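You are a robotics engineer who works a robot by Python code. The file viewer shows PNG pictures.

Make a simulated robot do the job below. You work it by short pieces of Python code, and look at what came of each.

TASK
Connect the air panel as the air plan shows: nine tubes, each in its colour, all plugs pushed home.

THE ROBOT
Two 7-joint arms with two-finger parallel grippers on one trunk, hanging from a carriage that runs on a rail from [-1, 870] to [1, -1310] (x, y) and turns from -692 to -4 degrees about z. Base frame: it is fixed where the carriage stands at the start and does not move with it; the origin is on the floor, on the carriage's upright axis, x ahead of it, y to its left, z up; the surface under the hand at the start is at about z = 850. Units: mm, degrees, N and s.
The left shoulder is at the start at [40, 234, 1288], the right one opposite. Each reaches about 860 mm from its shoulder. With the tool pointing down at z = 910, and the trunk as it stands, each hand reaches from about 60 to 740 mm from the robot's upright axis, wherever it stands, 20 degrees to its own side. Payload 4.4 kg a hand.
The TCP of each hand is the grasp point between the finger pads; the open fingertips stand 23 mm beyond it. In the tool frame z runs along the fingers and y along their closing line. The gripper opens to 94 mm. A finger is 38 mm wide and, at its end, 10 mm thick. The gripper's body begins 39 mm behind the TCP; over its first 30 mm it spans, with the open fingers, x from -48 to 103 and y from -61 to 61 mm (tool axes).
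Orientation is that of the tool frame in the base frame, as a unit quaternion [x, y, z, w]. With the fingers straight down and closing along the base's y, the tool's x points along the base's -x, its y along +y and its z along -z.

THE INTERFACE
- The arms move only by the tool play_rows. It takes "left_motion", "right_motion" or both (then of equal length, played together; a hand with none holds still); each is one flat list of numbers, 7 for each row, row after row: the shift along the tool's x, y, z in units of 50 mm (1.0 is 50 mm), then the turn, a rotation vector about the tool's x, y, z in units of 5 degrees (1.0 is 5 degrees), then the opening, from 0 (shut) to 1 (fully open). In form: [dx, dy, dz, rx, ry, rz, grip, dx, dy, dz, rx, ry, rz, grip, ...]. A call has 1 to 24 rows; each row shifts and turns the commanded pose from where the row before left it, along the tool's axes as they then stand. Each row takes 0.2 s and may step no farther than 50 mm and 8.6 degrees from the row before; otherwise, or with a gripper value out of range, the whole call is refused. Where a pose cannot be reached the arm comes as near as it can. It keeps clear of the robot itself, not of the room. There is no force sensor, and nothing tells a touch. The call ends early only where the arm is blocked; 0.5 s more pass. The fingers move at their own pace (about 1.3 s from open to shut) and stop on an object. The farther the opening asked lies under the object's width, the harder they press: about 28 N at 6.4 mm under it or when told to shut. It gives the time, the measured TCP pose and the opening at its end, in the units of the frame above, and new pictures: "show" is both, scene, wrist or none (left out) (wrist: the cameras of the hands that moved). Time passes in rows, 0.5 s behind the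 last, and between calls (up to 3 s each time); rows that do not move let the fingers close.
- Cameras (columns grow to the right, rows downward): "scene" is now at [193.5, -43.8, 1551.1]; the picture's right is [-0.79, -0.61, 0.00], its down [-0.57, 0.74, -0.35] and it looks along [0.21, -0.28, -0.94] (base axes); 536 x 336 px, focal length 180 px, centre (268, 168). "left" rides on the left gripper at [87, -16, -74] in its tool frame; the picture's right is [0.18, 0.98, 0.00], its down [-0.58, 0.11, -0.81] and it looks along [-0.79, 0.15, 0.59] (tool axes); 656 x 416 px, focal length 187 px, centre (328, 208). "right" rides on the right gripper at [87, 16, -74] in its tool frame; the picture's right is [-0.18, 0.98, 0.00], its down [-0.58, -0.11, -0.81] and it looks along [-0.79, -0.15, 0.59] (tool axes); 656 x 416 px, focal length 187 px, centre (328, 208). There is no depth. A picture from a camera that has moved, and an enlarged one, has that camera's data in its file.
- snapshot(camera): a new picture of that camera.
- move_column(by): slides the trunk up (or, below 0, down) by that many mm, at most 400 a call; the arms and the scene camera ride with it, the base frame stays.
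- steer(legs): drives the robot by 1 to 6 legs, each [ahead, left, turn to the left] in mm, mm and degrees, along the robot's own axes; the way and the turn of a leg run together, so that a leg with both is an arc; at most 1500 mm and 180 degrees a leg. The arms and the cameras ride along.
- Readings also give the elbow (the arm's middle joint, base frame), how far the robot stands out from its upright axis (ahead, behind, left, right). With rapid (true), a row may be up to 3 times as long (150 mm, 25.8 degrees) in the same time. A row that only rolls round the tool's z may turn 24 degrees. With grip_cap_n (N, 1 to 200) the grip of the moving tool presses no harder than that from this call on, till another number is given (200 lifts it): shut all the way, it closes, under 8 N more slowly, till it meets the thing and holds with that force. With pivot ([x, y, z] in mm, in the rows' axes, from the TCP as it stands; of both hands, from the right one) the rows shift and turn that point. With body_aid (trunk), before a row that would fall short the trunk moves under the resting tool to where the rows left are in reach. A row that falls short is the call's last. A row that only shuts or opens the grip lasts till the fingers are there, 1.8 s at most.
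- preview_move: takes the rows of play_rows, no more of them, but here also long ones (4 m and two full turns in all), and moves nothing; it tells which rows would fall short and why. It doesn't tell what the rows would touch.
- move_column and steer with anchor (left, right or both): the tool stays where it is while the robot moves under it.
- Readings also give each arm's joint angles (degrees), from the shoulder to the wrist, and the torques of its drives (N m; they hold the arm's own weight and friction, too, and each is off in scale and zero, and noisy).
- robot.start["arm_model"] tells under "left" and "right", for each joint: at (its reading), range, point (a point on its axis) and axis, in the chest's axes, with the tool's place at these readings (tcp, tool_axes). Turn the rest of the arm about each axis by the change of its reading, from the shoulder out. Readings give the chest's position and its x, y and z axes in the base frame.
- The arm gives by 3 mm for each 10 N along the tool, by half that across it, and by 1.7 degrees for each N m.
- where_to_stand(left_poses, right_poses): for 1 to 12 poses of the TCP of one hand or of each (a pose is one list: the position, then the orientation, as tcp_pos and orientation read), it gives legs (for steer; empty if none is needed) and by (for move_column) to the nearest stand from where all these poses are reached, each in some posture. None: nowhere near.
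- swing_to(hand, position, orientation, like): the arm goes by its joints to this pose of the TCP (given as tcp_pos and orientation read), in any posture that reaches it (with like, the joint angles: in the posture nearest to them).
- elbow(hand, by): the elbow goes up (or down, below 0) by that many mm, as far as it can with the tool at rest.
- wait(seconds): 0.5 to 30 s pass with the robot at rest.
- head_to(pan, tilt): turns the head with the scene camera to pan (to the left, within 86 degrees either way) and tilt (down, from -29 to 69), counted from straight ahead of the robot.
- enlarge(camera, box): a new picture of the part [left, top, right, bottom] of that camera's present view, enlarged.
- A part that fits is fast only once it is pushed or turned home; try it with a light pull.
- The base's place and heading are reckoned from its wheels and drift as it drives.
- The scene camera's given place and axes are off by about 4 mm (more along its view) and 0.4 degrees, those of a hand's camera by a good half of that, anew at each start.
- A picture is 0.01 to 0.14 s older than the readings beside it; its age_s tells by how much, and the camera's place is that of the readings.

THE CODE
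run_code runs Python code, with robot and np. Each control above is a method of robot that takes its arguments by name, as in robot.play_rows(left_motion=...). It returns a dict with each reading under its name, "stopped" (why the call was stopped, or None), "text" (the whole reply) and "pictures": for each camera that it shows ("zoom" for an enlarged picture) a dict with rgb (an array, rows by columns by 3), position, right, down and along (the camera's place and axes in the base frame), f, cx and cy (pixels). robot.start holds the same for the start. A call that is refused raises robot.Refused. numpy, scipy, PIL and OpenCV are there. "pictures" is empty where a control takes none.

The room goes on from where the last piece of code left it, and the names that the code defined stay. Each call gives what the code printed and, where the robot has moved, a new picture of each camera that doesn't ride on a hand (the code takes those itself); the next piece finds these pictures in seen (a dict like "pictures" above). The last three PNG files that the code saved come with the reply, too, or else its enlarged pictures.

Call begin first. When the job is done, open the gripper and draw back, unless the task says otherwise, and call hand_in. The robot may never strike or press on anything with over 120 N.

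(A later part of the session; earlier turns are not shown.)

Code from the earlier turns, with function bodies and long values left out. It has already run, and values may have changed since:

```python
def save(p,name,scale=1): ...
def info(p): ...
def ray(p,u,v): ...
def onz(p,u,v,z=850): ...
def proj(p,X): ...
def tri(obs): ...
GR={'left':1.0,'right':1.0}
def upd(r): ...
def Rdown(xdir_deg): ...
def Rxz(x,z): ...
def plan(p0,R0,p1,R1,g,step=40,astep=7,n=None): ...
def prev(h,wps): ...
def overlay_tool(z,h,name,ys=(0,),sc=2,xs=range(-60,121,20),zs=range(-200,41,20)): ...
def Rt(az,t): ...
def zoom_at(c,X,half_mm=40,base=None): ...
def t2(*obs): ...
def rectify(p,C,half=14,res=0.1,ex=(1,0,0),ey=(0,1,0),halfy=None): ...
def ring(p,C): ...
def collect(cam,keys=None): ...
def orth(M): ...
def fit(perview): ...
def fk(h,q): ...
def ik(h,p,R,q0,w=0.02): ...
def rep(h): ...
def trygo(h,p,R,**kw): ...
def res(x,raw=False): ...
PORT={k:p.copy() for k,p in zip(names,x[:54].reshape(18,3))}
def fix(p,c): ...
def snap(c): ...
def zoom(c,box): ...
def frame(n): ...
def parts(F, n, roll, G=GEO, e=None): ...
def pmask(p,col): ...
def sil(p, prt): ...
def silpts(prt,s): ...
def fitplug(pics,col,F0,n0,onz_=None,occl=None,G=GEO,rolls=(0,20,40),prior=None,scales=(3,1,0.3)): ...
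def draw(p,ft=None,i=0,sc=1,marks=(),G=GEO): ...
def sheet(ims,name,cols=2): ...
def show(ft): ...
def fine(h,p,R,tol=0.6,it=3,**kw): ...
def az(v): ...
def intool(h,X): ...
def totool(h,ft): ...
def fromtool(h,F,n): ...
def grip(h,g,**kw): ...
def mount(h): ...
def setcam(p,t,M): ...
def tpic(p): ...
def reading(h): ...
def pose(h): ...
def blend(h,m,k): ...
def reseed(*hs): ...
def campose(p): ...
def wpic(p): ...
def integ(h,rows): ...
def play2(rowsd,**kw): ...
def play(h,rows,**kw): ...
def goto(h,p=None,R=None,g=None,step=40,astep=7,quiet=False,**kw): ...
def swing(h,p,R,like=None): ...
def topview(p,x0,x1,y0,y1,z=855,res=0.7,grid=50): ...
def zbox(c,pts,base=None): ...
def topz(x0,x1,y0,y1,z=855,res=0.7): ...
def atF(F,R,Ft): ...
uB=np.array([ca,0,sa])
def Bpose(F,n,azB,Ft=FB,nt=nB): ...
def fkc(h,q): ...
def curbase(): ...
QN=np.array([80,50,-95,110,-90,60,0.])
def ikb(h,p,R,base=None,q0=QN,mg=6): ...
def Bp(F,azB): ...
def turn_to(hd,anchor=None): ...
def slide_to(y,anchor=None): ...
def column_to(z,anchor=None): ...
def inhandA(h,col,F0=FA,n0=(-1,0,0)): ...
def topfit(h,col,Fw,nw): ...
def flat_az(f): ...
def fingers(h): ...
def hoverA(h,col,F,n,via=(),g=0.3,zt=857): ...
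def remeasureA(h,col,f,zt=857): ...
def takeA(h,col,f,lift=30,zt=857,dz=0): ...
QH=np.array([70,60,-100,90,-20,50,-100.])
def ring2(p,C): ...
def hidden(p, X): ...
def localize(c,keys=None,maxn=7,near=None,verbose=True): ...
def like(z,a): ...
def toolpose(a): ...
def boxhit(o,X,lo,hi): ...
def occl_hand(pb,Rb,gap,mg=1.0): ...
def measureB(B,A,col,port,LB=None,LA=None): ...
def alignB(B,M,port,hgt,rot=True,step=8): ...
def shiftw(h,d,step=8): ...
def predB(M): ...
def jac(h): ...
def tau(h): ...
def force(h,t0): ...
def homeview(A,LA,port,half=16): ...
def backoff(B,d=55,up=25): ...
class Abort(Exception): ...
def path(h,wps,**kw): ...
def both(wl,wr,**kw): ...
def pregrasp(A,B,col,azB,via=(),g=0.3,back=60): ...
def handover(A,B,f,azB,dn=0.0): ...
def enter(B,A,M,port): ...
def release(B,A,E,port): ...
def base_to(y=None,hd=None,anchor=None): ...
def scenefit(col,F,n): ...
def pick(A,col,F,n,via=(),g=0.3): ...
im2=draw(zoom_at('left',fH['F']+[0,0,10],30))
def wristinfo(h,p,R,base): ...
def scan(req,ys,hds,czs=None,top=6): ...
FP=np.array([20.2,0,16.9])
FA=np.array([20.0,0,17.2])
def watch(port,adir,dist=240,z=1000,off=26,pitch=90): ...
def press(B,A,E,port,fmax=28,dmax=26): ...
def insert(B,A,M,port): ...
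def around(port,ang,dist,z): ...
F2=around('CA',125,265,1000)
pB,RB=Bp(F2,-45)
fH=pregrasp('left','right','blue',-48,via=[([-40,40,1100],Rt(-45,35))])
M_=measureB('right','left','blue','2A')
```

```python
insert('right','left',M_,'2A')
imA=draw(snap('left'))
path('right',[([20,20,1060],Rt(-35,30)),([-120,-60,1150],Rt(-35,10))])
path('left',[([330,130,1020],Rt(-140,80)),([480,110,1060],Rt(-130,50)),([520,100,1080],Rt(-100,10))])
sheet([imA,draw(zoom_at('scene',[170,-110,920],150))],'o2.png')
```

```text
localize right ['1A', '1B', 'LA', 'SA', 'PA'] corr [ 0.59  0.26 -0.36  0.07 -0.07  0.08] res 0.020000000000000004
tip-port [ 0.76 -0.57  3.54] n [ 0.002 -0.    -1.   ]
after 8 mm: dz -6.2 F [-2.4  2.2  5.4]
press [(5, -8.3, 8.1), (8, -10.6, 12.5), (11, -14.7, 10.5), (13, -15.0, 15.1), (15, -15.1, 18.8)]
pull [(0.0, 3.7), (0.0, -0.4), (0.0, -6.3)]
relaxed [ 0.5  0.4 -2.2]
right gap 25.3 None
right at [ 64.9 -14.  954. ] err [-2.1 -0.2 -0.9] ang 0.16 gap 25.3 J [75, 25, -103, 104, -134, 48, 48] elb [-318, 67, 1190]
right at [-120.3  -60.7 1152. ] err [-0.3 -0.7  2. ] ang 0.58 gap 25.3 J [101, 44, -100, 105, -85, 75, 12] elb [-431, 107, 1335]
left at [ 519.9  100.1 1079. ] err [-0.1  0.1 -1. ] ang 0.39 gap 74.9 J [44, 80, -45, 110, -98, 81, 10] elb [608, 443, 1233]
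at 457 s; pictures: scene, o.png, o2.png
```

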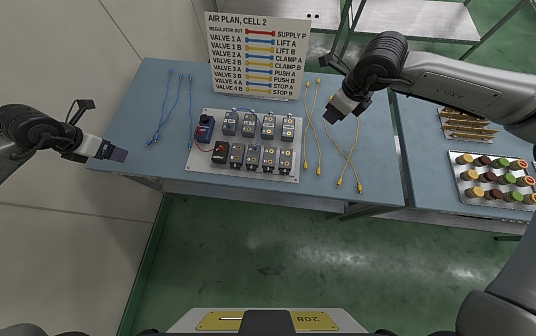

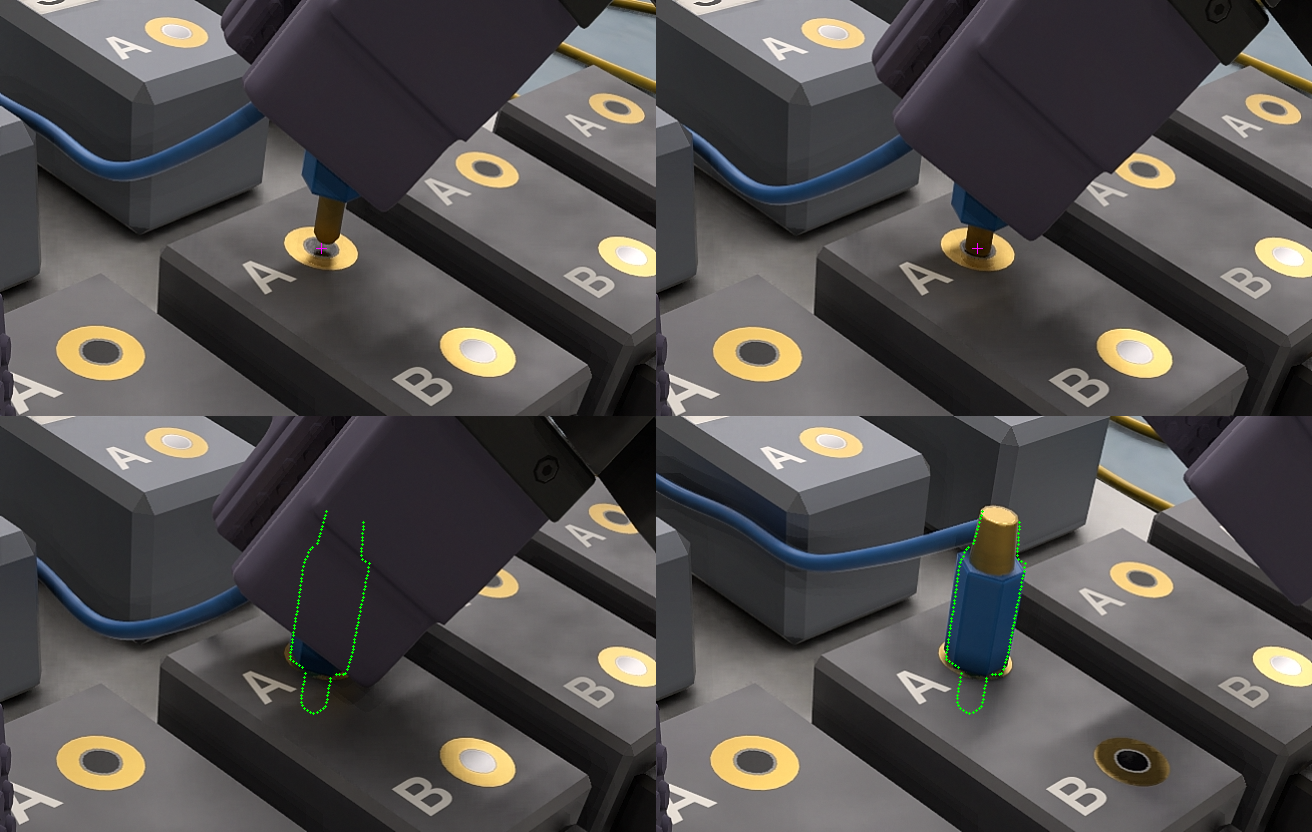

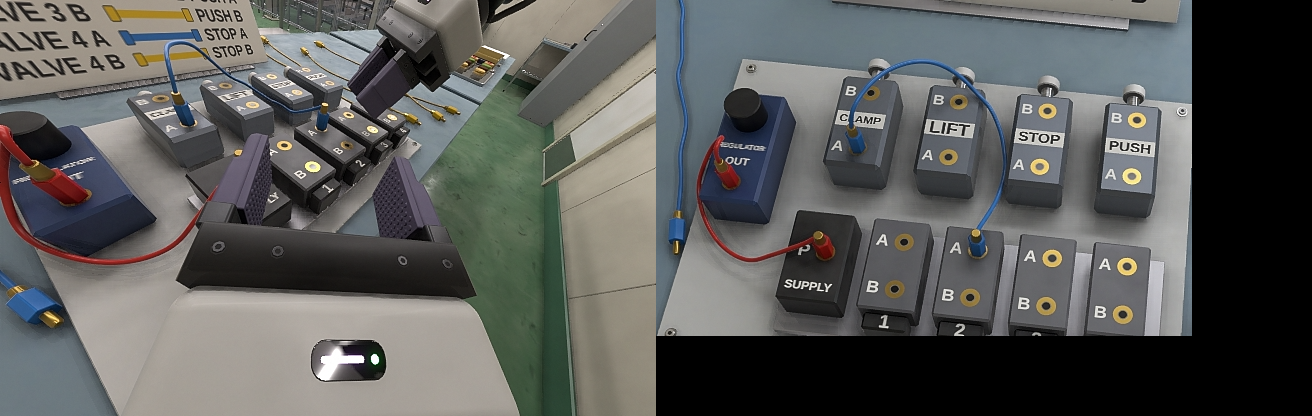

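```python
base_to(330,-58)
f,z=scenefit('blue',[591,-37],[0.4,0.92])
draw(z,f,sc=2).save('z.png')
fA=pick('left','blue',f['F'],f['n'],g=0.22)
```

```text
slide [ 330.8  -83.1 1278.9] None [520.5, -56.4, 1079.3] [-119.0, -218.2, 1150.5]
turn [ 330.2  -58.  1279.3] None [635.9, 201.0, 1077.6] [124.6, -216.8, 1151.9]
scene {'F': array([588.06, -35.49, 857.  ]), 'n': array([0.348, 0.938, 0.002]), 'roll': 29.9, 'rms': 0.261, 'N': [138]}
left at [594.2 -16.  896.1] err [-0.9  0.6  0.2] ang 0.32 gap 20.9 J [54, 36, -61, 67, -117, 84, -27] elb [532, 299, 1104]
hover {'F': array([588.38, -35.67, 856.92]), 'n': array([ 0.344,  0.939, -0.002]), 'roll': 28.1, 'rms': 0.216, 'N': [129]} shift [ 0.3 -0.2 -0.1]
left at [595.7 -16.4 884.2] err [0.4 0.3 1.3] ang 0.21 gap 20.9 J [53, 35, -62, 65, -118, 82, -27] elb [527, 299, 1100]
remeasure {'F': array([588.35, -34.48, 856.93]), 'n': array([ 0.341,  0.94 , -0.001]), 'roll': 25.5, 'rms': 0.177, 'N': [123]} shift [-0.   1.2  0. ]
left at [593.8 -14.7 873.2] err [-1.4  0.8 -0.7] ang 0.11 gap 20.9 J [53, 35, -62, 64, -118, 81, -27] elb [525, 296, 1098]
left gap 4.8 None
left at [592.9 -25.1 902.8] err [ 0.4 -2.1 -1.1] ang 0.22 gap 4.8 J [55, 35, -62, 66, -117, 84, -26] elb [528, 292, 1108]
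inhand A {'F': array([20.8 ,  0.24, 16.57]), 'n': array([-0.996, -0.002,  0.09 ]), 'roll': 29.9, 'rms': 0.212, 'N': [95]}
at 467 s; pictures: scene, z.png, o.png
```

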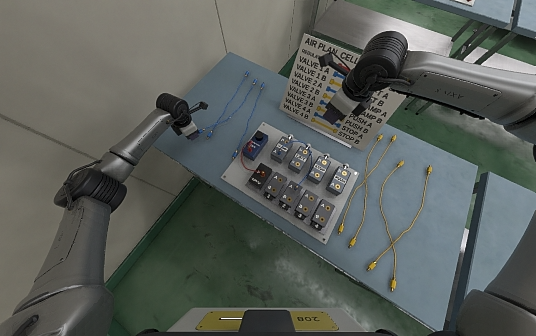

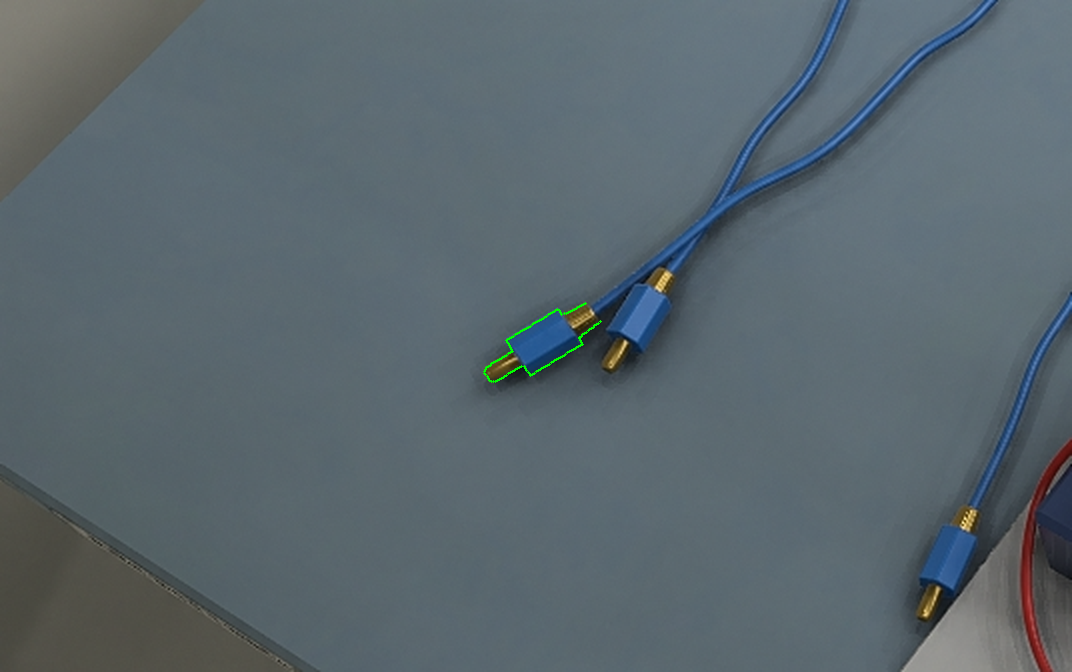

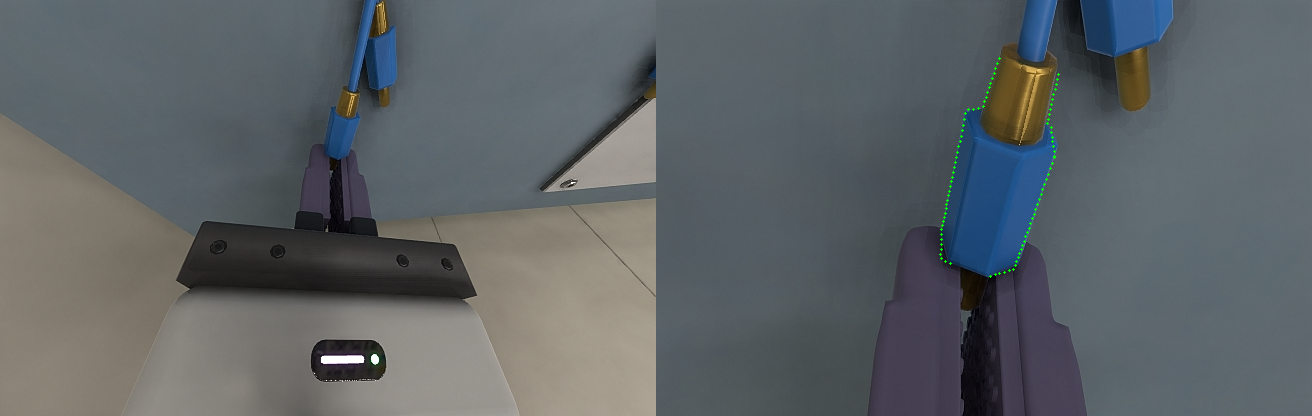

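```python
path('left',[atF([570,-20,960],Rt(-115,25),FA),atF([500,30,990],Rt(-140,60),FA),atF([440,60,990],Rt(-165,90),FA)],step=20,astep=5)
base_to(None,-52,'left')
fH=pregrasp('left','right','blue',-35,via=[([230,-40,1120],Rt(-35,30)),([290,60,1090],Rt(-35,35))])
```

```text
left at [456.2  65.7 968.1] err [-0.4  1.2 -1.9] ang 0.37 gap 4.8 J [26, 39, -32, 75, -44, 92, -95] elb [490, 405, 1021]
turn [ 330.3  -52.1 1279.3] None [455.4, 63.6, 970.0] [180.7, -201.2, 1152.4]
inhand A {'F': array([20.59,  0.19, 17.06]), 'n': array([-0.994,  0.002,  0.11 ]), 'roll': 31.7, 'rms': 0.21, 'N': [95]}
right at [ 391.8   97.5 1028.2] err [ 0.9  0.6 -1.8] ang 0.34 gap 28.4 J [86, -7, -105, 99, -126, 82, 95] elb [126, -86, 1251]
pregrasp {'F': array([439.74,  58.84, 990.36]), 'n': array([-0.109, -0.031, -0.994]), 'roll': 3.4, 'rms': 0.37, 'N': [66]} shift [ 0.8 -0.4 -0.1]
at 482 s; pictures: scene, o.png
```

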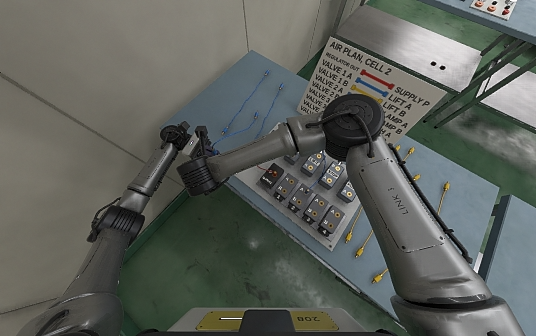

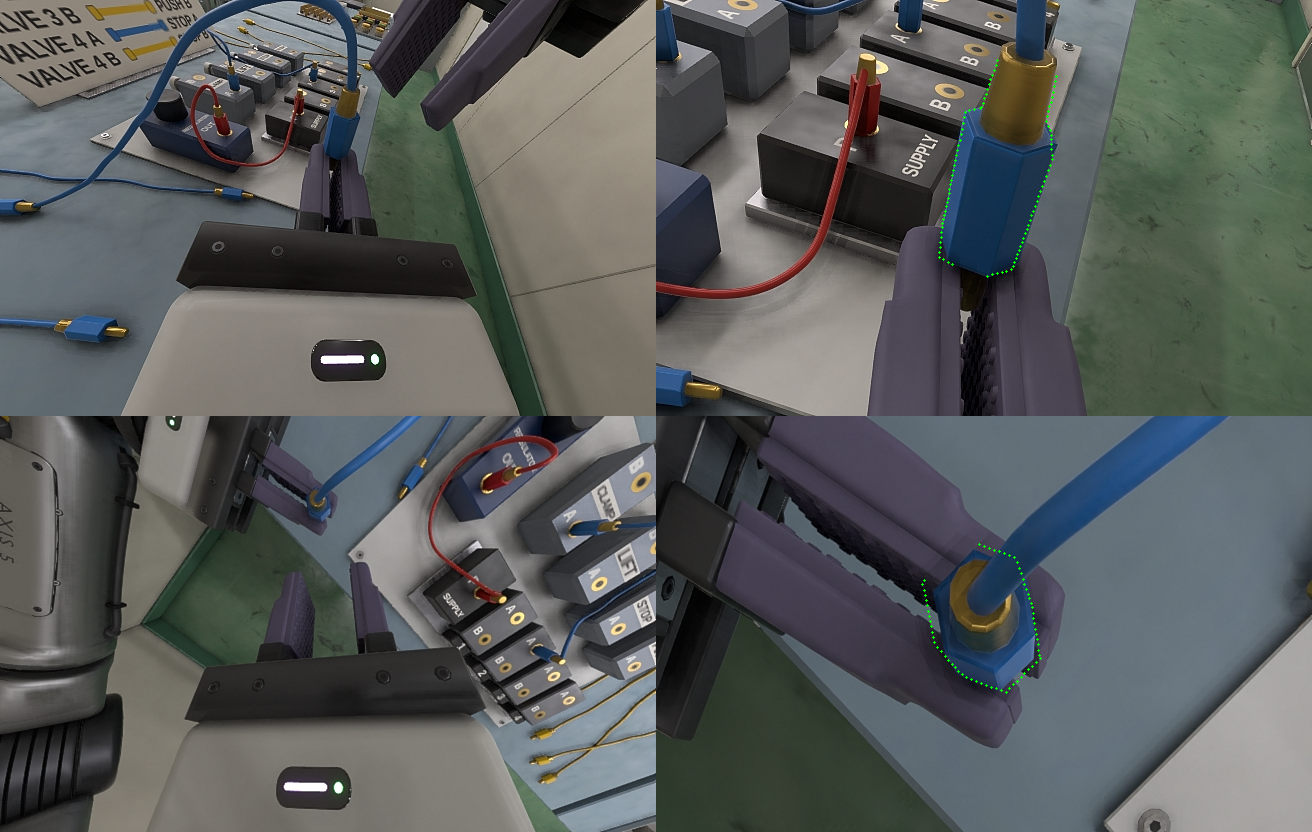

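```python
def refitB(B,col,Fw,nw):
    b=wpic(zoom_at(B,Fw-nw*15,30,wpic(snap(B))))
    f=fitplug([b],col,Fw,nw,prior=lambda F,n:np.r_[((F-Fw)@nw)*10,(n-nw)*20,(F-Fw)*0.1],occl=lambda p,X:(X-Fw)@nw>0.5); print('refit',show(f),'shift',(f['F']-Fw).round(1)); return f,b
def pregrasp(A,B,col,azB,via=(),g=0.3,back=60):
    fA,a=inhandA(A,col); Fw,nw=fromtool(A,fA['F'],fA['n'])
    pB,RB=Bpose(Fw,nw,azB); GR[B]=g
    path(B,list(via)+[(pB-RB.apply(uB)*back-nw*2,RB)],step=30)
    b=snap(B); blend(B,campose(b),0.3); f,b=refitB(B,col,Fw,nw)
    sheet([draw(snap(A)),draw(a,fA),draw(snap(B)),draw(b,f)],'o.png')
    return f
fH,b=refitB('right','blue',fH['F'],fH['n'])
if fH['rms']>0.33: draw(b,fH).save('o.png'); raise Abort('fit')
im=handover('left','right',fH,-35,dn=0.5)
im2=draw(zoom_at('left',fH['F']+[0,0,10],30))
path('left',[([600,70,1010],Rt(-165,60)),([620,60,1040],Rt(180,30))],step=25)
path('right',[Bp([410,40,990],-30)],step=12)
sheet([draw(b,fH),im2,draw(snap('left')),topz(380,700,-330,20)],'o.png')
```

```text
refit {'F': array([439.74,  59.06, 990.36]), 'n': array([-0.036, -0.014, -0.999]), 'roll': 62.8, 'rms': 0.332, 'N': [69]} shift [ 0.   0.2 -0. ]
Traceback (most recent call last):
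  File "code82", line 13, in <module>
    if fH['rms']>0.33: draw(b,fH).save('o.png'); raise Abort('fit')
                                                 ^^^^^^^^^^^^^^^^^^
Abort: fit
at 482 s; pictures: o.png
```

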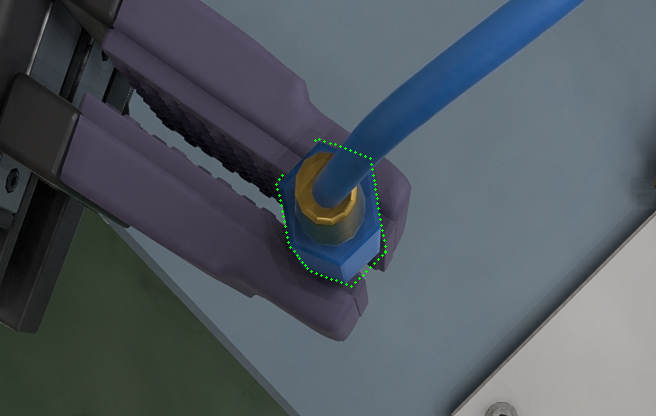

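```python
im=handover('left','right',fH,-35,dn=0.8)
im2=draw(zoom_at('left',fH['F']+[0,0,10],30))
path('left',[([600,70,1010],Rt(-165,60)),([620,60,1040],Rt(180,30))],step=25)
path('right',[Bp([410,40,990],-30)],step=12)
sheet([im,im2,draw(snap('left')),topz(380,700,-330,20)],'o.png')
```

```text
right at [ 437.9   60.6 1025. ] err [-0.  -1.   2.2] ang 0.3 gap 28.4 J [86, -7, -105, 89, -128, 73, 89] elb [127, -88, 1246]
right gap 13.8 None
left gap 27.9 None
left at [504.5  77.9 964.8] err [ 0.8  1.4 -0.9] ang 0.09 gap 27.9 J [36, 32, -35, 60, -46, 103, -98] elb [491, 391, 1028]
left at [ 620.2   59.8 1038.4] err [ 0.2 -0.2 -1.6] ang 0.26 gap 27.9 J [65, 39, -58, 62, -85, 104, -106] elb [552, 350, 1167]
right at [ 407.4   42.3 1023.9] err [0.5 0.5 0.7] ang 0.28 gap 13.7 J [86, 0, -106, 98, -132, 69, 89] elb [90, -122, 1249]
at 493 s; pictures: scene, o.png
```

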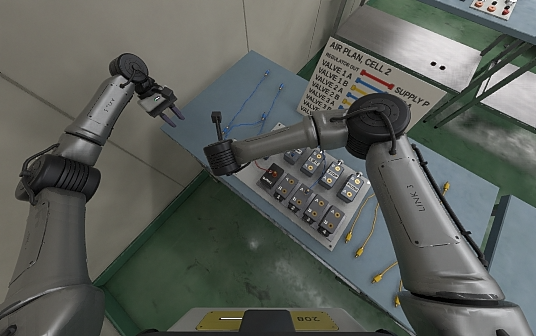

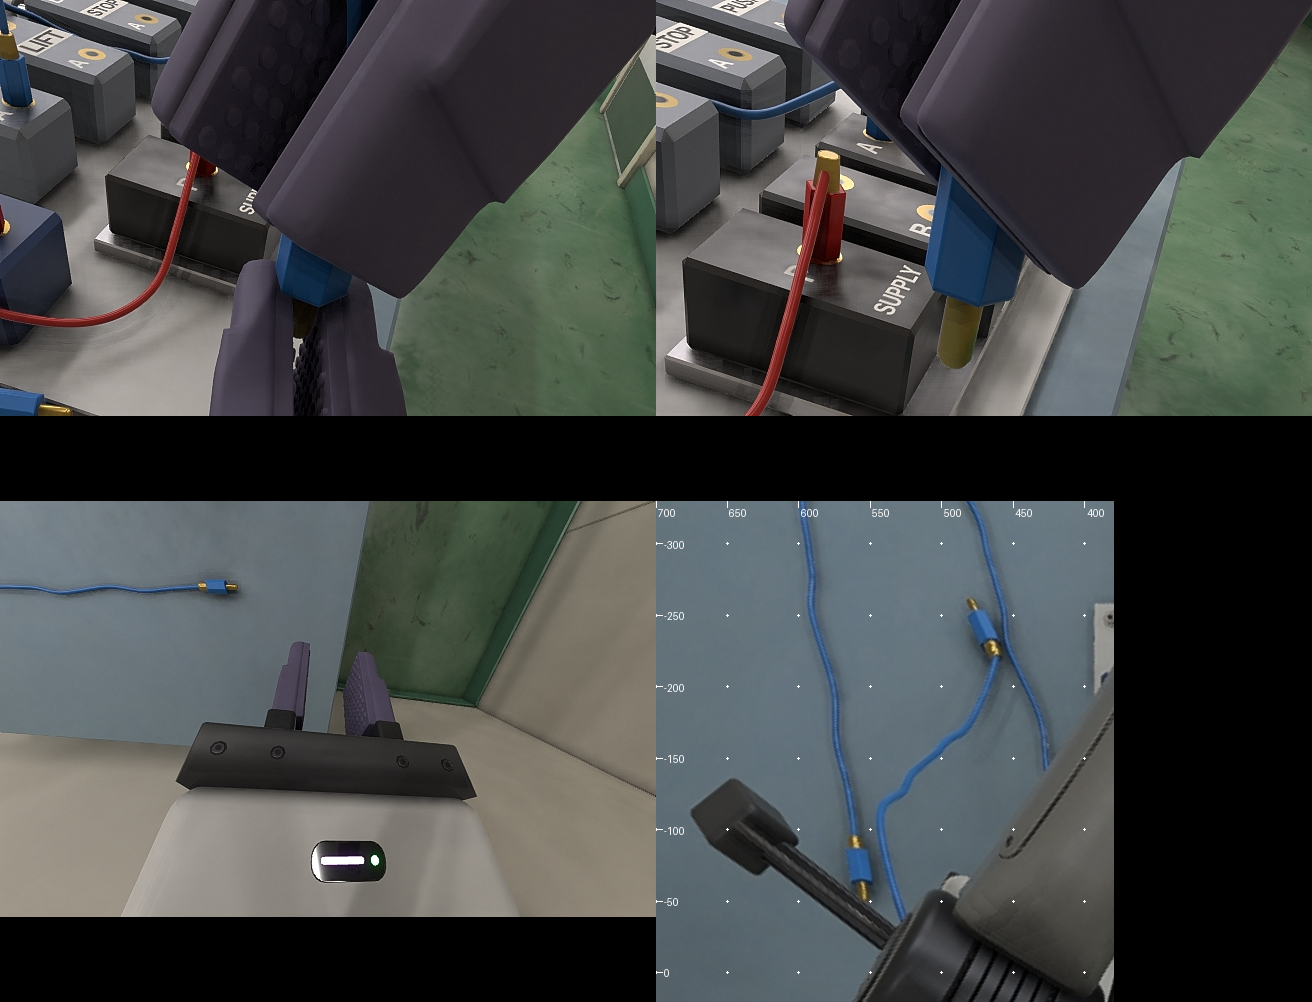

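```python
def elbow(h,by):
    r=upd(robot.elbow(hand=h,by=float(by))); blend(h,reading(h),0.5); rep(h)
elbow('left',70)
base_to(185,-52,'right')
f,z=scenefit('blue',[475,-251],[0.42,-0.9])
def takeA(h,col,f,lift=30,zt=857,dz=0):
    F,n=f['F'].copy(),f['n']; F[2]=zt; R=Rdown(az(-n)); T=F-R.apply(FP)+[0,0,dz]
    path(h,[(T+[0,0,9],R)])
    f,a=remeasureA(h,col,f,zt); F,n=f['F'].copy(),f['n']; F[2]=zt; R=Rdown(az(-n)); T=F-R.apply(FP)+[0,0,dz]
    if f['rms']>0.33: print('poor fit'); return f,a
    path(h,[(T,R)])
    cz=(reading(h)[0][2]+campose(snap(h))[0][2])/2-T[2]; print('z error',round(cz,1))
    if cz>3.5: print('short'); return f,a
    if cz>0.9: shiftw(h,[0,0,-cz*0.8])
    r=grip(h,0.0)
    if not 4<r[h+'_finger_gap']<6.5: print('odd gap'); return f,wpic(zoom_at(h,F-n*9,35))
    goto(h,T+[0,0,lift]-n*8,R,step=15)
    return inhandA(h,col)
fA=pick('left','blue',f['F'],f['n'],via=[([560,-200,1020],Rt(140,5))],g=0.13)
```

```text
left [618.0, 59.5, 1038.6] [0.001, 0.966, 0.001, -0.259] J [81.4, 42.8, -91.5, 62.4, -63.8, 90.8, -110.4] elb [572.7, 352.3, 1234.2] gap 27.9 stop None
slide [ 186.4  -52.1 1279.7] None [621.0, -84.9, 1040.0] [407.5, 42.3, 1023.9]
scene {'F': array([ 472.27, -249.19,  857.  ]), 'n': array([ 0.425, -0.905, -0.002]), 'roll': -6.5, 'rms': 0.361, 'N': [115]}
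NOT REACHABLE left left hand would fall short: row 3 (row 3: the arm would meet the other arm; short by 12.0 mm and 0.0 degrees; the last pose is in reach with the trunk moved by -50.0 mm; with body_aid the robot looks for a place from which the rows are in reach)
Traceback (most recent call last):
  File "code84", line 20, in <module>
    fA=pick('left','blue',f['F'],f['n'],via=[([560,-200,1020],Rt(140,5))],g=0.13)
  File "code63", line 12, in pick
    f,a=hoverA(A,col,F,n,via=via,g=g)
        ~~~~~~^^^^^^^^^^^^^^^^^^^^^^^
  File "code43", line 8, in hoverA
    if not path(h,list(via)+[(T+[0,0,70],R),(T+[0,0,22],R)],step=30): return None,None
           ~~~~^^^^^^^^^^^^^^^^^^^^^^^^^^^^^^^^^^^^^^^^^^^^^^^^^^^^^
  File "code58", line 5, in path
    if not _path(h,wps,**kw): raise Abort('path '+h)
                              ^^^^^^^^^^^^^^^^^^^^^^
Abort: path left
at 498 s; pictures: scene, 1253_zoom.png
```

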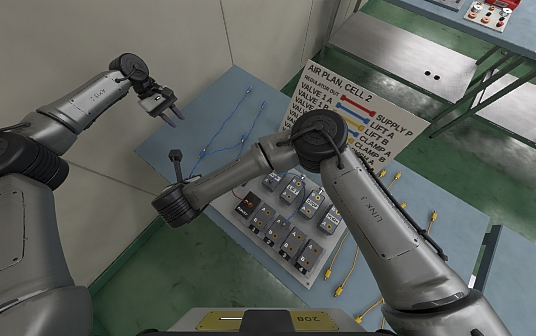

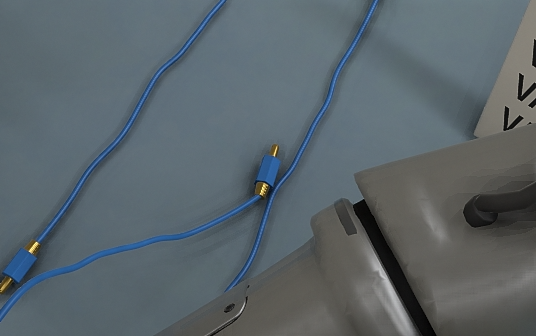

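```python
path('right',[Bp([385,35,955],-35)],step=10)
elbow('left',50)
f,z=scenefit('blue',f['F'],f['n'])
fA=pick('left','blue',f['F'],f['n'],via=[([560,-200,1020],Rt(140,5))],g=0.13)
```

```text
right at [380.2  36.3 986.6] err [-1.8 -0.8 -1.6] ang 0.21 gap 13.7 J [80, -15, -109, 100, -137, 84, 107] elb [152, -186, 1206]
left [621.1, -85.3, 1040.2] [0.001, 0.966, 0.001, -0.259] J [92.8, 40.4, -116.3, 61.9, -47.5, 81.8, -116.7] elb [567.6, 197.0, 1285.1] gap 27.9 stop None
scene {'F': array([ 472.04, -248.91,  857.  ]), 'n': array([ 0.433, -0.901, -0.002]), 'roll': -5.3, 'rms': 0.369, 'N': [115]}
left at [ 480.7 -266.9  895.2] err [-0.1  0.2 -0.7] ang 0.16 gap 11.8 J [79, 8, -116, 47, -78, 62, -153] elb [452, 23, 1203]
hover {'F': array([ 474.5 , -250.23,  856.93]), 'n': array([ 0.423, -0.906, -0.002]), 'roll': -9.3, 'rms': 0.238, 'N': [126]} shift [ 2.5 -1.3 -0.1]
left at [ 481.  -268.   882.3] err [-2.   0.5 -0.6] ang 0.02 gap 11.8 J [77, 6, -116, 43, -77, 62, -156] elb [444, 20, 1191]
remeasure {'F': array([ 474.88, -249.94,  856.94]), 'n': array([ 0.419, -0.908, -0.001]), 'roll': 50.8, 'rms': 0.247, 'N': [123]} shift [0.4 0.3 0. ]
left at [ 483.1 -267.9  875.6] err [-0.2  0.4  1.7] ang 0.43 gap 12.1 J [76, 6, -116, 42, -77, 62, -157] elb [440, 19, 1187]
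z error 2.0
left gap 5.1 None
left at [ 479.5 -260.   901.6] err [-0.5  1.  -2.3] ang 0.2 gap 4.7 J [80, 10, -116, 51, -79, 62, -152] elb [466, 33, 1209]
inhand A {'F': array([18.47,  0.17, 20.73]), 'n': array([-1.   , -0.006,  0.031]), 'roll': -22.1, 'rms': 0.184, 'N': [85]}
at 508 s; pictures: scene, o.png
```

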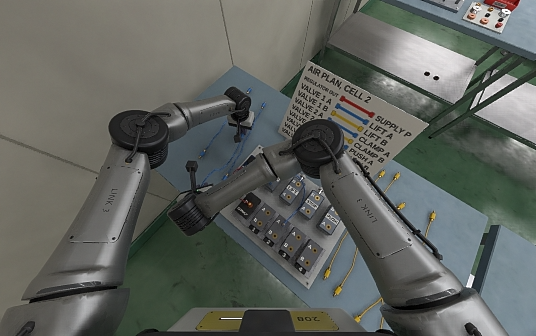

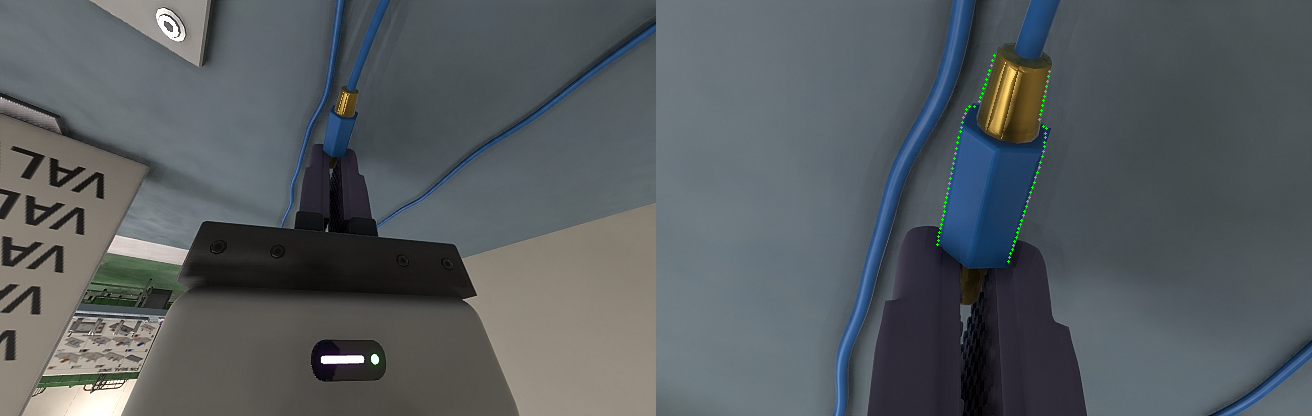

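```python
def inhandA(h,col,F0=None,n0=(-1,0,0)):
    a=snap(h); blend(h,campose(a),0.3)
    a=tpic(zoom_at(h,[28,0,18],35,tpic(a)))
    def occ(p,X):
        return X[:,0]<17.5
    f=fitplug([a],col,FA if F0 is None else F0,n0,prior=lambda F,n:[(F[1]-0.15)*3,n[1]*60,(F[0]-20.1)*0.7,n[2]*8,min(F[0]-19.2,0)*10],occl=occ); print('inhand A',show(f)); return f,a
def regrip(h,col,F):
    R=pose(h)[1]; F=np.array([F[0],F[1],857.]); T=F-R.apply(FP)
    path(h,[(T+[0,0,20],R),(T+[0,0,2],R)],step=8)
    grip(h,0.1); path(h,[(T,R)]); grip(h,0.0); path(h,[(T+[0,0,30]+R.apply([6,0,0]),R)],step=12)
    return inhandA(h,col)
fA,a=regrip('left','blue',[497,-235])
sheet([draw(snap('left')),draw(a,fA)],'o.png')
```

```text
left at [ 505.7 -252.1  876.5] err [0.2 1.2 0.6] ang 0.15 gap 4.7 J [76, 9, -115, 43, -78, 61, -158] elb [458, 32, 1187]
left gap 9.4 None
left at [ 507.  -253.3  873.3] err [ 1.5  0.  -0.6] ang 0.35 gap 9.3 J [76, 9, -115, 43, -78, 61, -158] elb [456, 31, 1184]
left gap 4.8 None
left at [ 504.  -247.1  902.5] err [ 1.   0.8 -1.4] ang 0.23 gap 4.8 J [80, 12, -116, 51, -79, 62, -154] elb [475, 45, 1211]
inhand A {'F': array([19.41,  0.37, 16.89]), 'n': array([-1.   , -0.003,  0.019]), 'roll': -2.4, 'rms': 0.2, 'N': [97]}
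at 513 s; pictures: scene, o.png
```

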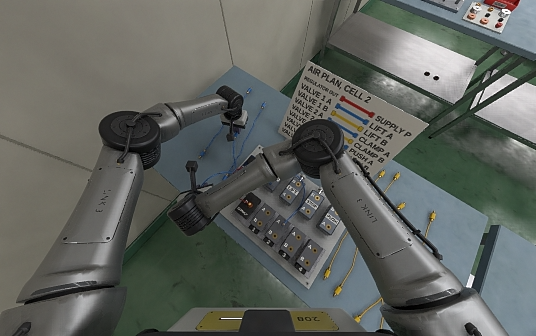

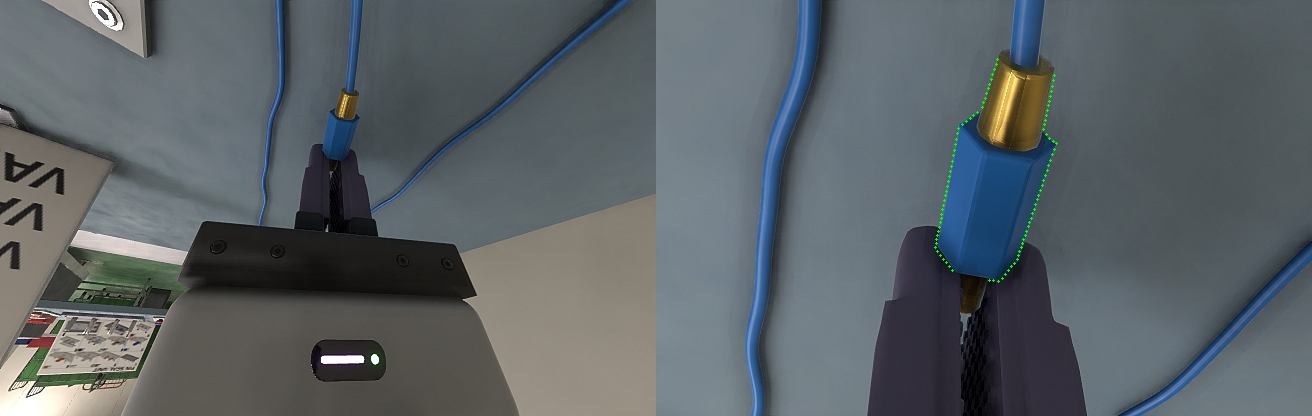

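```python
both([atF([500,-170,980],Rt(150,20),FA),atF([520,-80,1050],Rt(-165,60),FA)],[Bp([350,10,1030],-35),Bp([280,-60,1060],-35)])
base_to(350,-62,'both')
W=watch('LA',42,240,1005)
both([atF([420,10,1060],Rt(-135,85),FA),W],[Bp([170,-120,1040],-35),Bp(PORT['LA']+[0,0,36],-35)])
M_=measureB('right','left','blue','LA')
sheet([draw(snap('left')),draw(snap('right')),draw(M_['za'],M_['f'],marks=[PORT['LA']]),draw(zoom_at('scene',[250,-70,930],150))],'o.png')
```

```text
left at [ 544.3  -74.1 1041.4] err [ 0.3 -0.5  0.1] gap 4.8 J [81, 49, -101, 73, -28, 79, -106] elb [583, 253, 1231]
right at [ 277.5  -58.2 1092.1] err [ 0.5 -0.3 -1.1] gap 13.7 J [91, 6, -100, 128, -129, 91, 107] elb [60, -295, 1280]
slide [ 334.1  -52.1 1277.4] None [544.0, -73.6, 1041.4] [277.4, -56.5, 1092.4]
turn [ 334.4  -61.9 1279.1] None [545.1, -74.2, 1041.7] [277.7, -56.2, 1092.9]
left at [339.6  36.8 985. ] err [-0.5 -0.2  0. ] gap 4.8 J [5, 51, -41, 119, 20, 4, -160] elb [492, 495, 1032]
right at [ 151.7 -137.5  965.1] err [-0.6 -0.  -0.3] gap 13.7 J [79, 36, -109, 117, -145, 57, 74] elb [-218, -179, 1213]
localize right ['LB', '1A', 'CB', 'SB'] corr [-0.18 -0.32 -1.16 -0.08  0.04 -0.11] res 0.33
localize left ['LA', 'LB', 'SA', '1A', 'CB'] corr [ 2.13  1.77 -2.03 -0.04  0.18  0.14] res 0.04000000000000001
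plug {'F': array([ 154.71, -139.45,  927.78]), 'n': array([ 0.037, -0.025, -0.999]), 'roll': 3.1, 'rms': 0.179, 'N': [55]}
 in tool [-17.8  -0.   31.6] alpha 32.4  tip-port [-0.07 -0.22 18.66] F-port [-0.55  0.1  31.65]
at 526 s; pictures: scene, o.png
```

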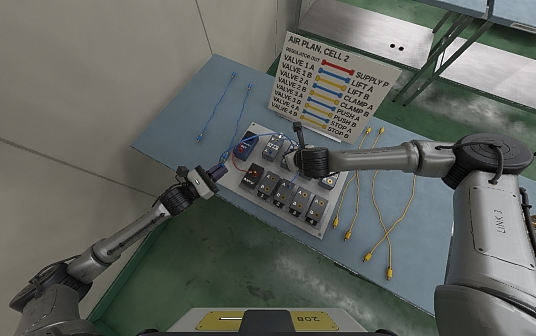

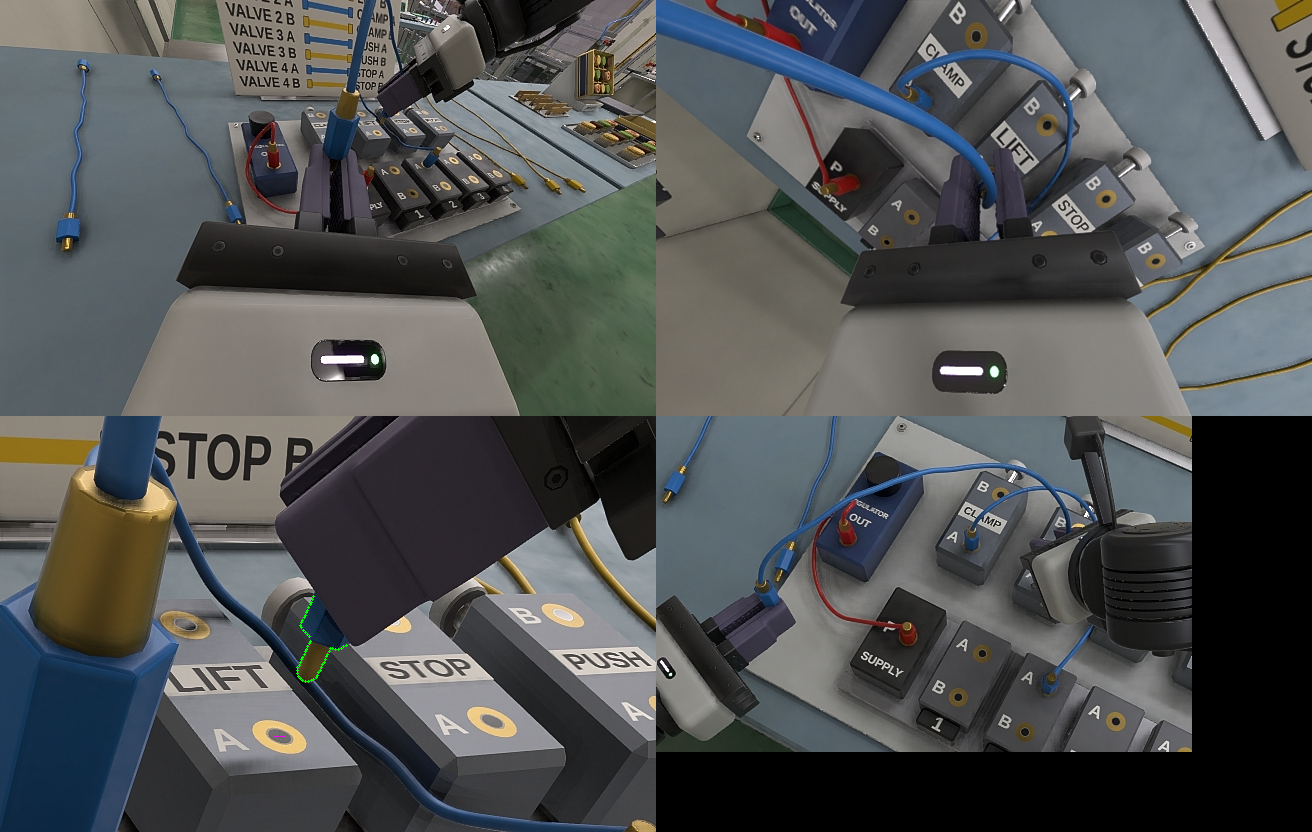

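```python
insert('right','left',M_,'LA')
```

```text
localize right ['LB', '1A', 'CB', 'SB'] corr [-0.   -0.64 -0.11 -0.02 -0.12 -0.12] res 0.020000000000000004
tip-port [ 0.77 -0.46  4.75] n [ 0.003  0.003 -1.   ]
after 8 mm: dz -7.3 F [0.5 0.6 3.4]
press [(5, -11.3, 4.9), (8, -12.2, 9.7), (11, -15.6, 8.4), (13, -15.6, 12.5), (15, -15.6, 17.9)]
pull [(0.0, 4.5), (0.0, 2.0), (0.0, -4.5), (0.1, -10.5)]
relaxed [ 0.5 -0.1 -0.7]
right gap 25.7 None
right at [ 106.9 -107.1  956.1] err [-1.7  1.6 -2.6] ang 0.0 gap 25.7 J [78, 40, -111, 125, -147, 60, 76] elb [-247, -177, 1207]
at 538 s; pictures: scene, o.png
```

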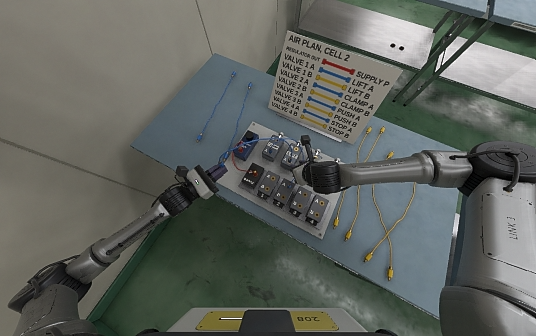

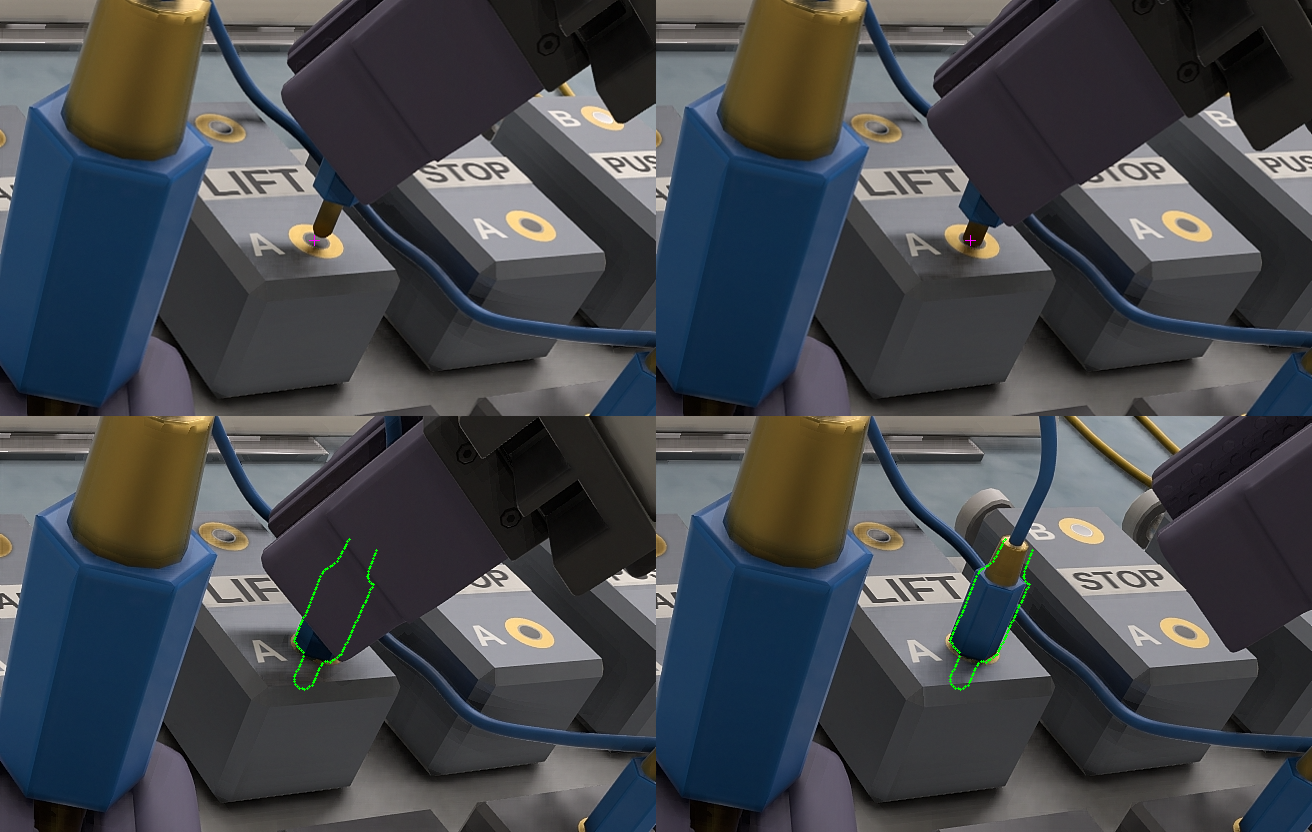

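```python
path('right',[([70,-110,1020],Rt(-35,35)),([-20,-140,1100],Rt(-35,20))])
path('left',[atF(around('LA',50,245,1030),Rt(-150,90),FA)],step=20)
elbow('left',60)
base_to(480,-82,'both')
F2=around('LA',112,245,1000)
path('left',[atF(around('LA',80,245,1030),Rt(-160,90),FA),atF(F2,Rt(-168,90),FA)],step=25)
fH=pregrasp('left','right','blue',-50,via=[([-50,40,1100],Rt(-45,30))])
```

```text
right at [ -19.2 -138.1 1099.9] err [ 0.8  1.9 -0.1] ang 0.31 gap 25.7 J [102, 64, -110, 136, -108, 65, 49] elb [-385, -130, 1313]
left at [ 328.6   59.1 1010.3] err [1.  2.4 0.3] ang 0.43 gap 4.8 J [44, 60, -79, 110, -6, 40, -122] elb [573, 424, 1133]
left [329.1, 57.5, 1008.8] [0.181, -0.683, 0.182, 0.684] J [68.4, 59.8, -110.6, 110.3, 17.5, 41.2, -142.9] elb [591.2, 382.3, 1191.8] gap 4.8 stop None
slide [ 479.2  -61.9 1281.2] None [328.1, 58.1, 1009.9] [-19.8, -138.4, 1100.9]
turn [ 479.4  -81.9 1281.5] None [328.7, 58.2, 1009.8] [-18.8, -137.6, 1099.6]
left at [ 80.   90.8 980.2] err [-0.3 -0.4  0.2] ang 0.29 gap 4.8 J [54, 43, -97, 108, 21, 23, -150] elb [502, 273, 1103]
inhand A {'F': array([19.9 ,  0.25, 17.36]), 'n': array([-1.   , -0.003,  0.028]), 'roll': 28.5, 'rms': 0.237, 'N': [97]}
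right at [  23.3  135.9 1035.8] err [-0.2 -0.6 -0.4] ang 0.14 gap 28.1 J [81, 25, -108, 140, -146, 82, 90] elb [-310, 46, 1227]
refit {'F': array([  64.28,   88.07, 1000.26]), 'n': array([ 0.006,  0.003, -1.   ]), 'roll': -11.2, 'rms': 0.232, 'N': [64]} shift [ 0.9  0.7 -0. ]
at 555 s; pictures: scene, o.png
```

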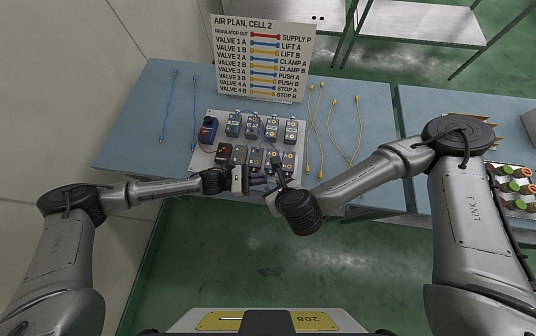

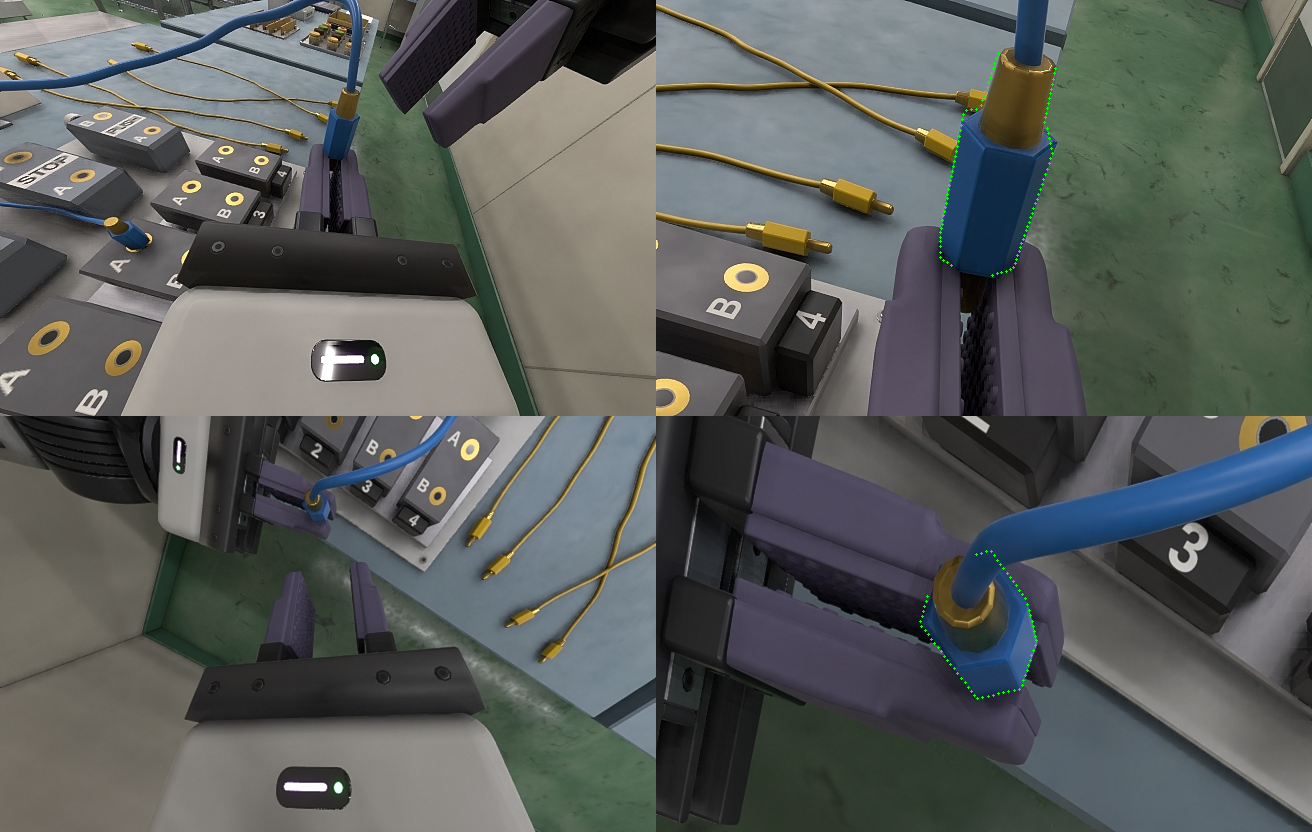

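```python
im=handover('left','right',fH,-50,dn=1.0)
path('left',[atF([280,120,1000],Rt(-155,90),FA)],step=25)
path('right',[Bp([150,20,1000],-42),Bp(PORT['1A']+[0,0,36],-35)],step=15)
path('left',[watch('1A',48,150,985,0)],step=25); grip('left',0.7)
M_=measureB('right','left','blue','1A')
sheet([draw(snap('left')),draw(snap('right')),draw(M_['za'],M_['f'],marks=[PORT['1A']]),draw(zoom_at('scene',[180,-90,930],150))],'o.png')
```

```text
right at [  61.7   91.3 1032.8] err [-0.1  0.6  0.3] ang 0.07 gap 28.2 J [82, 23, -105, 130, -142, 74, 85] elb [-294, 41, 1229]
right gap 13.8 None
left gap 27.9 None
left at [128.1 102.4 975.3] err [-1.1  1.2 -1. ] ang 0.11 gap 27.9 J [55, 49, -99, 109, 18, 28, -147] elb [530, 298, 1121]
left at [296.  127.5 981. ] err [0.4 0.2 1. ] ang 0.3 gap 27.9 J [52, 70, -98, 109, 22, 41, -150] elb [593, 406, 1183]
right at [178.1 -45.5 965.8] err [ 0.6 -0.2  0.4] ang 0.37 gap 13.8 J [80, 9, -107, 88, -127, 45, 50] elb [-205, 40, 1209]
left at [291.1  77.5 965. ] err [-1.3  0.6  0. ] ang 0.25 gap 27.9 J [19, 63, -59, 111, 43, 21, -173] elb [567, 443, 1103]
left gap 65.8 None
localize right ['SA', 'LB', 'SB', 'PA', 'PB'] corr [ 0.24 -0.04 -0.35  0.01  0.04 -0.04] res 0.03
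localize left ['1A', '1B', '2B', '3A', '3B'] corr [ 2.81  0.82 -1.05 -0.16  0.02 -0.01] res 0.03
plug {'F': array([180.78, -47.89, 930.16]), 'n': array([ 0.023, -0.022, -1.   ]), 'roll': 43.5, 'rms': 0.182, 'N': [45]}
 in tool [-16.9   0.   30.7] alpha 33.2  tip-port [ 0.6  -0.79 21.04] F-port [ 0.3  -0.51 34.03]
at 570 s; pictures: scene, o.png
```

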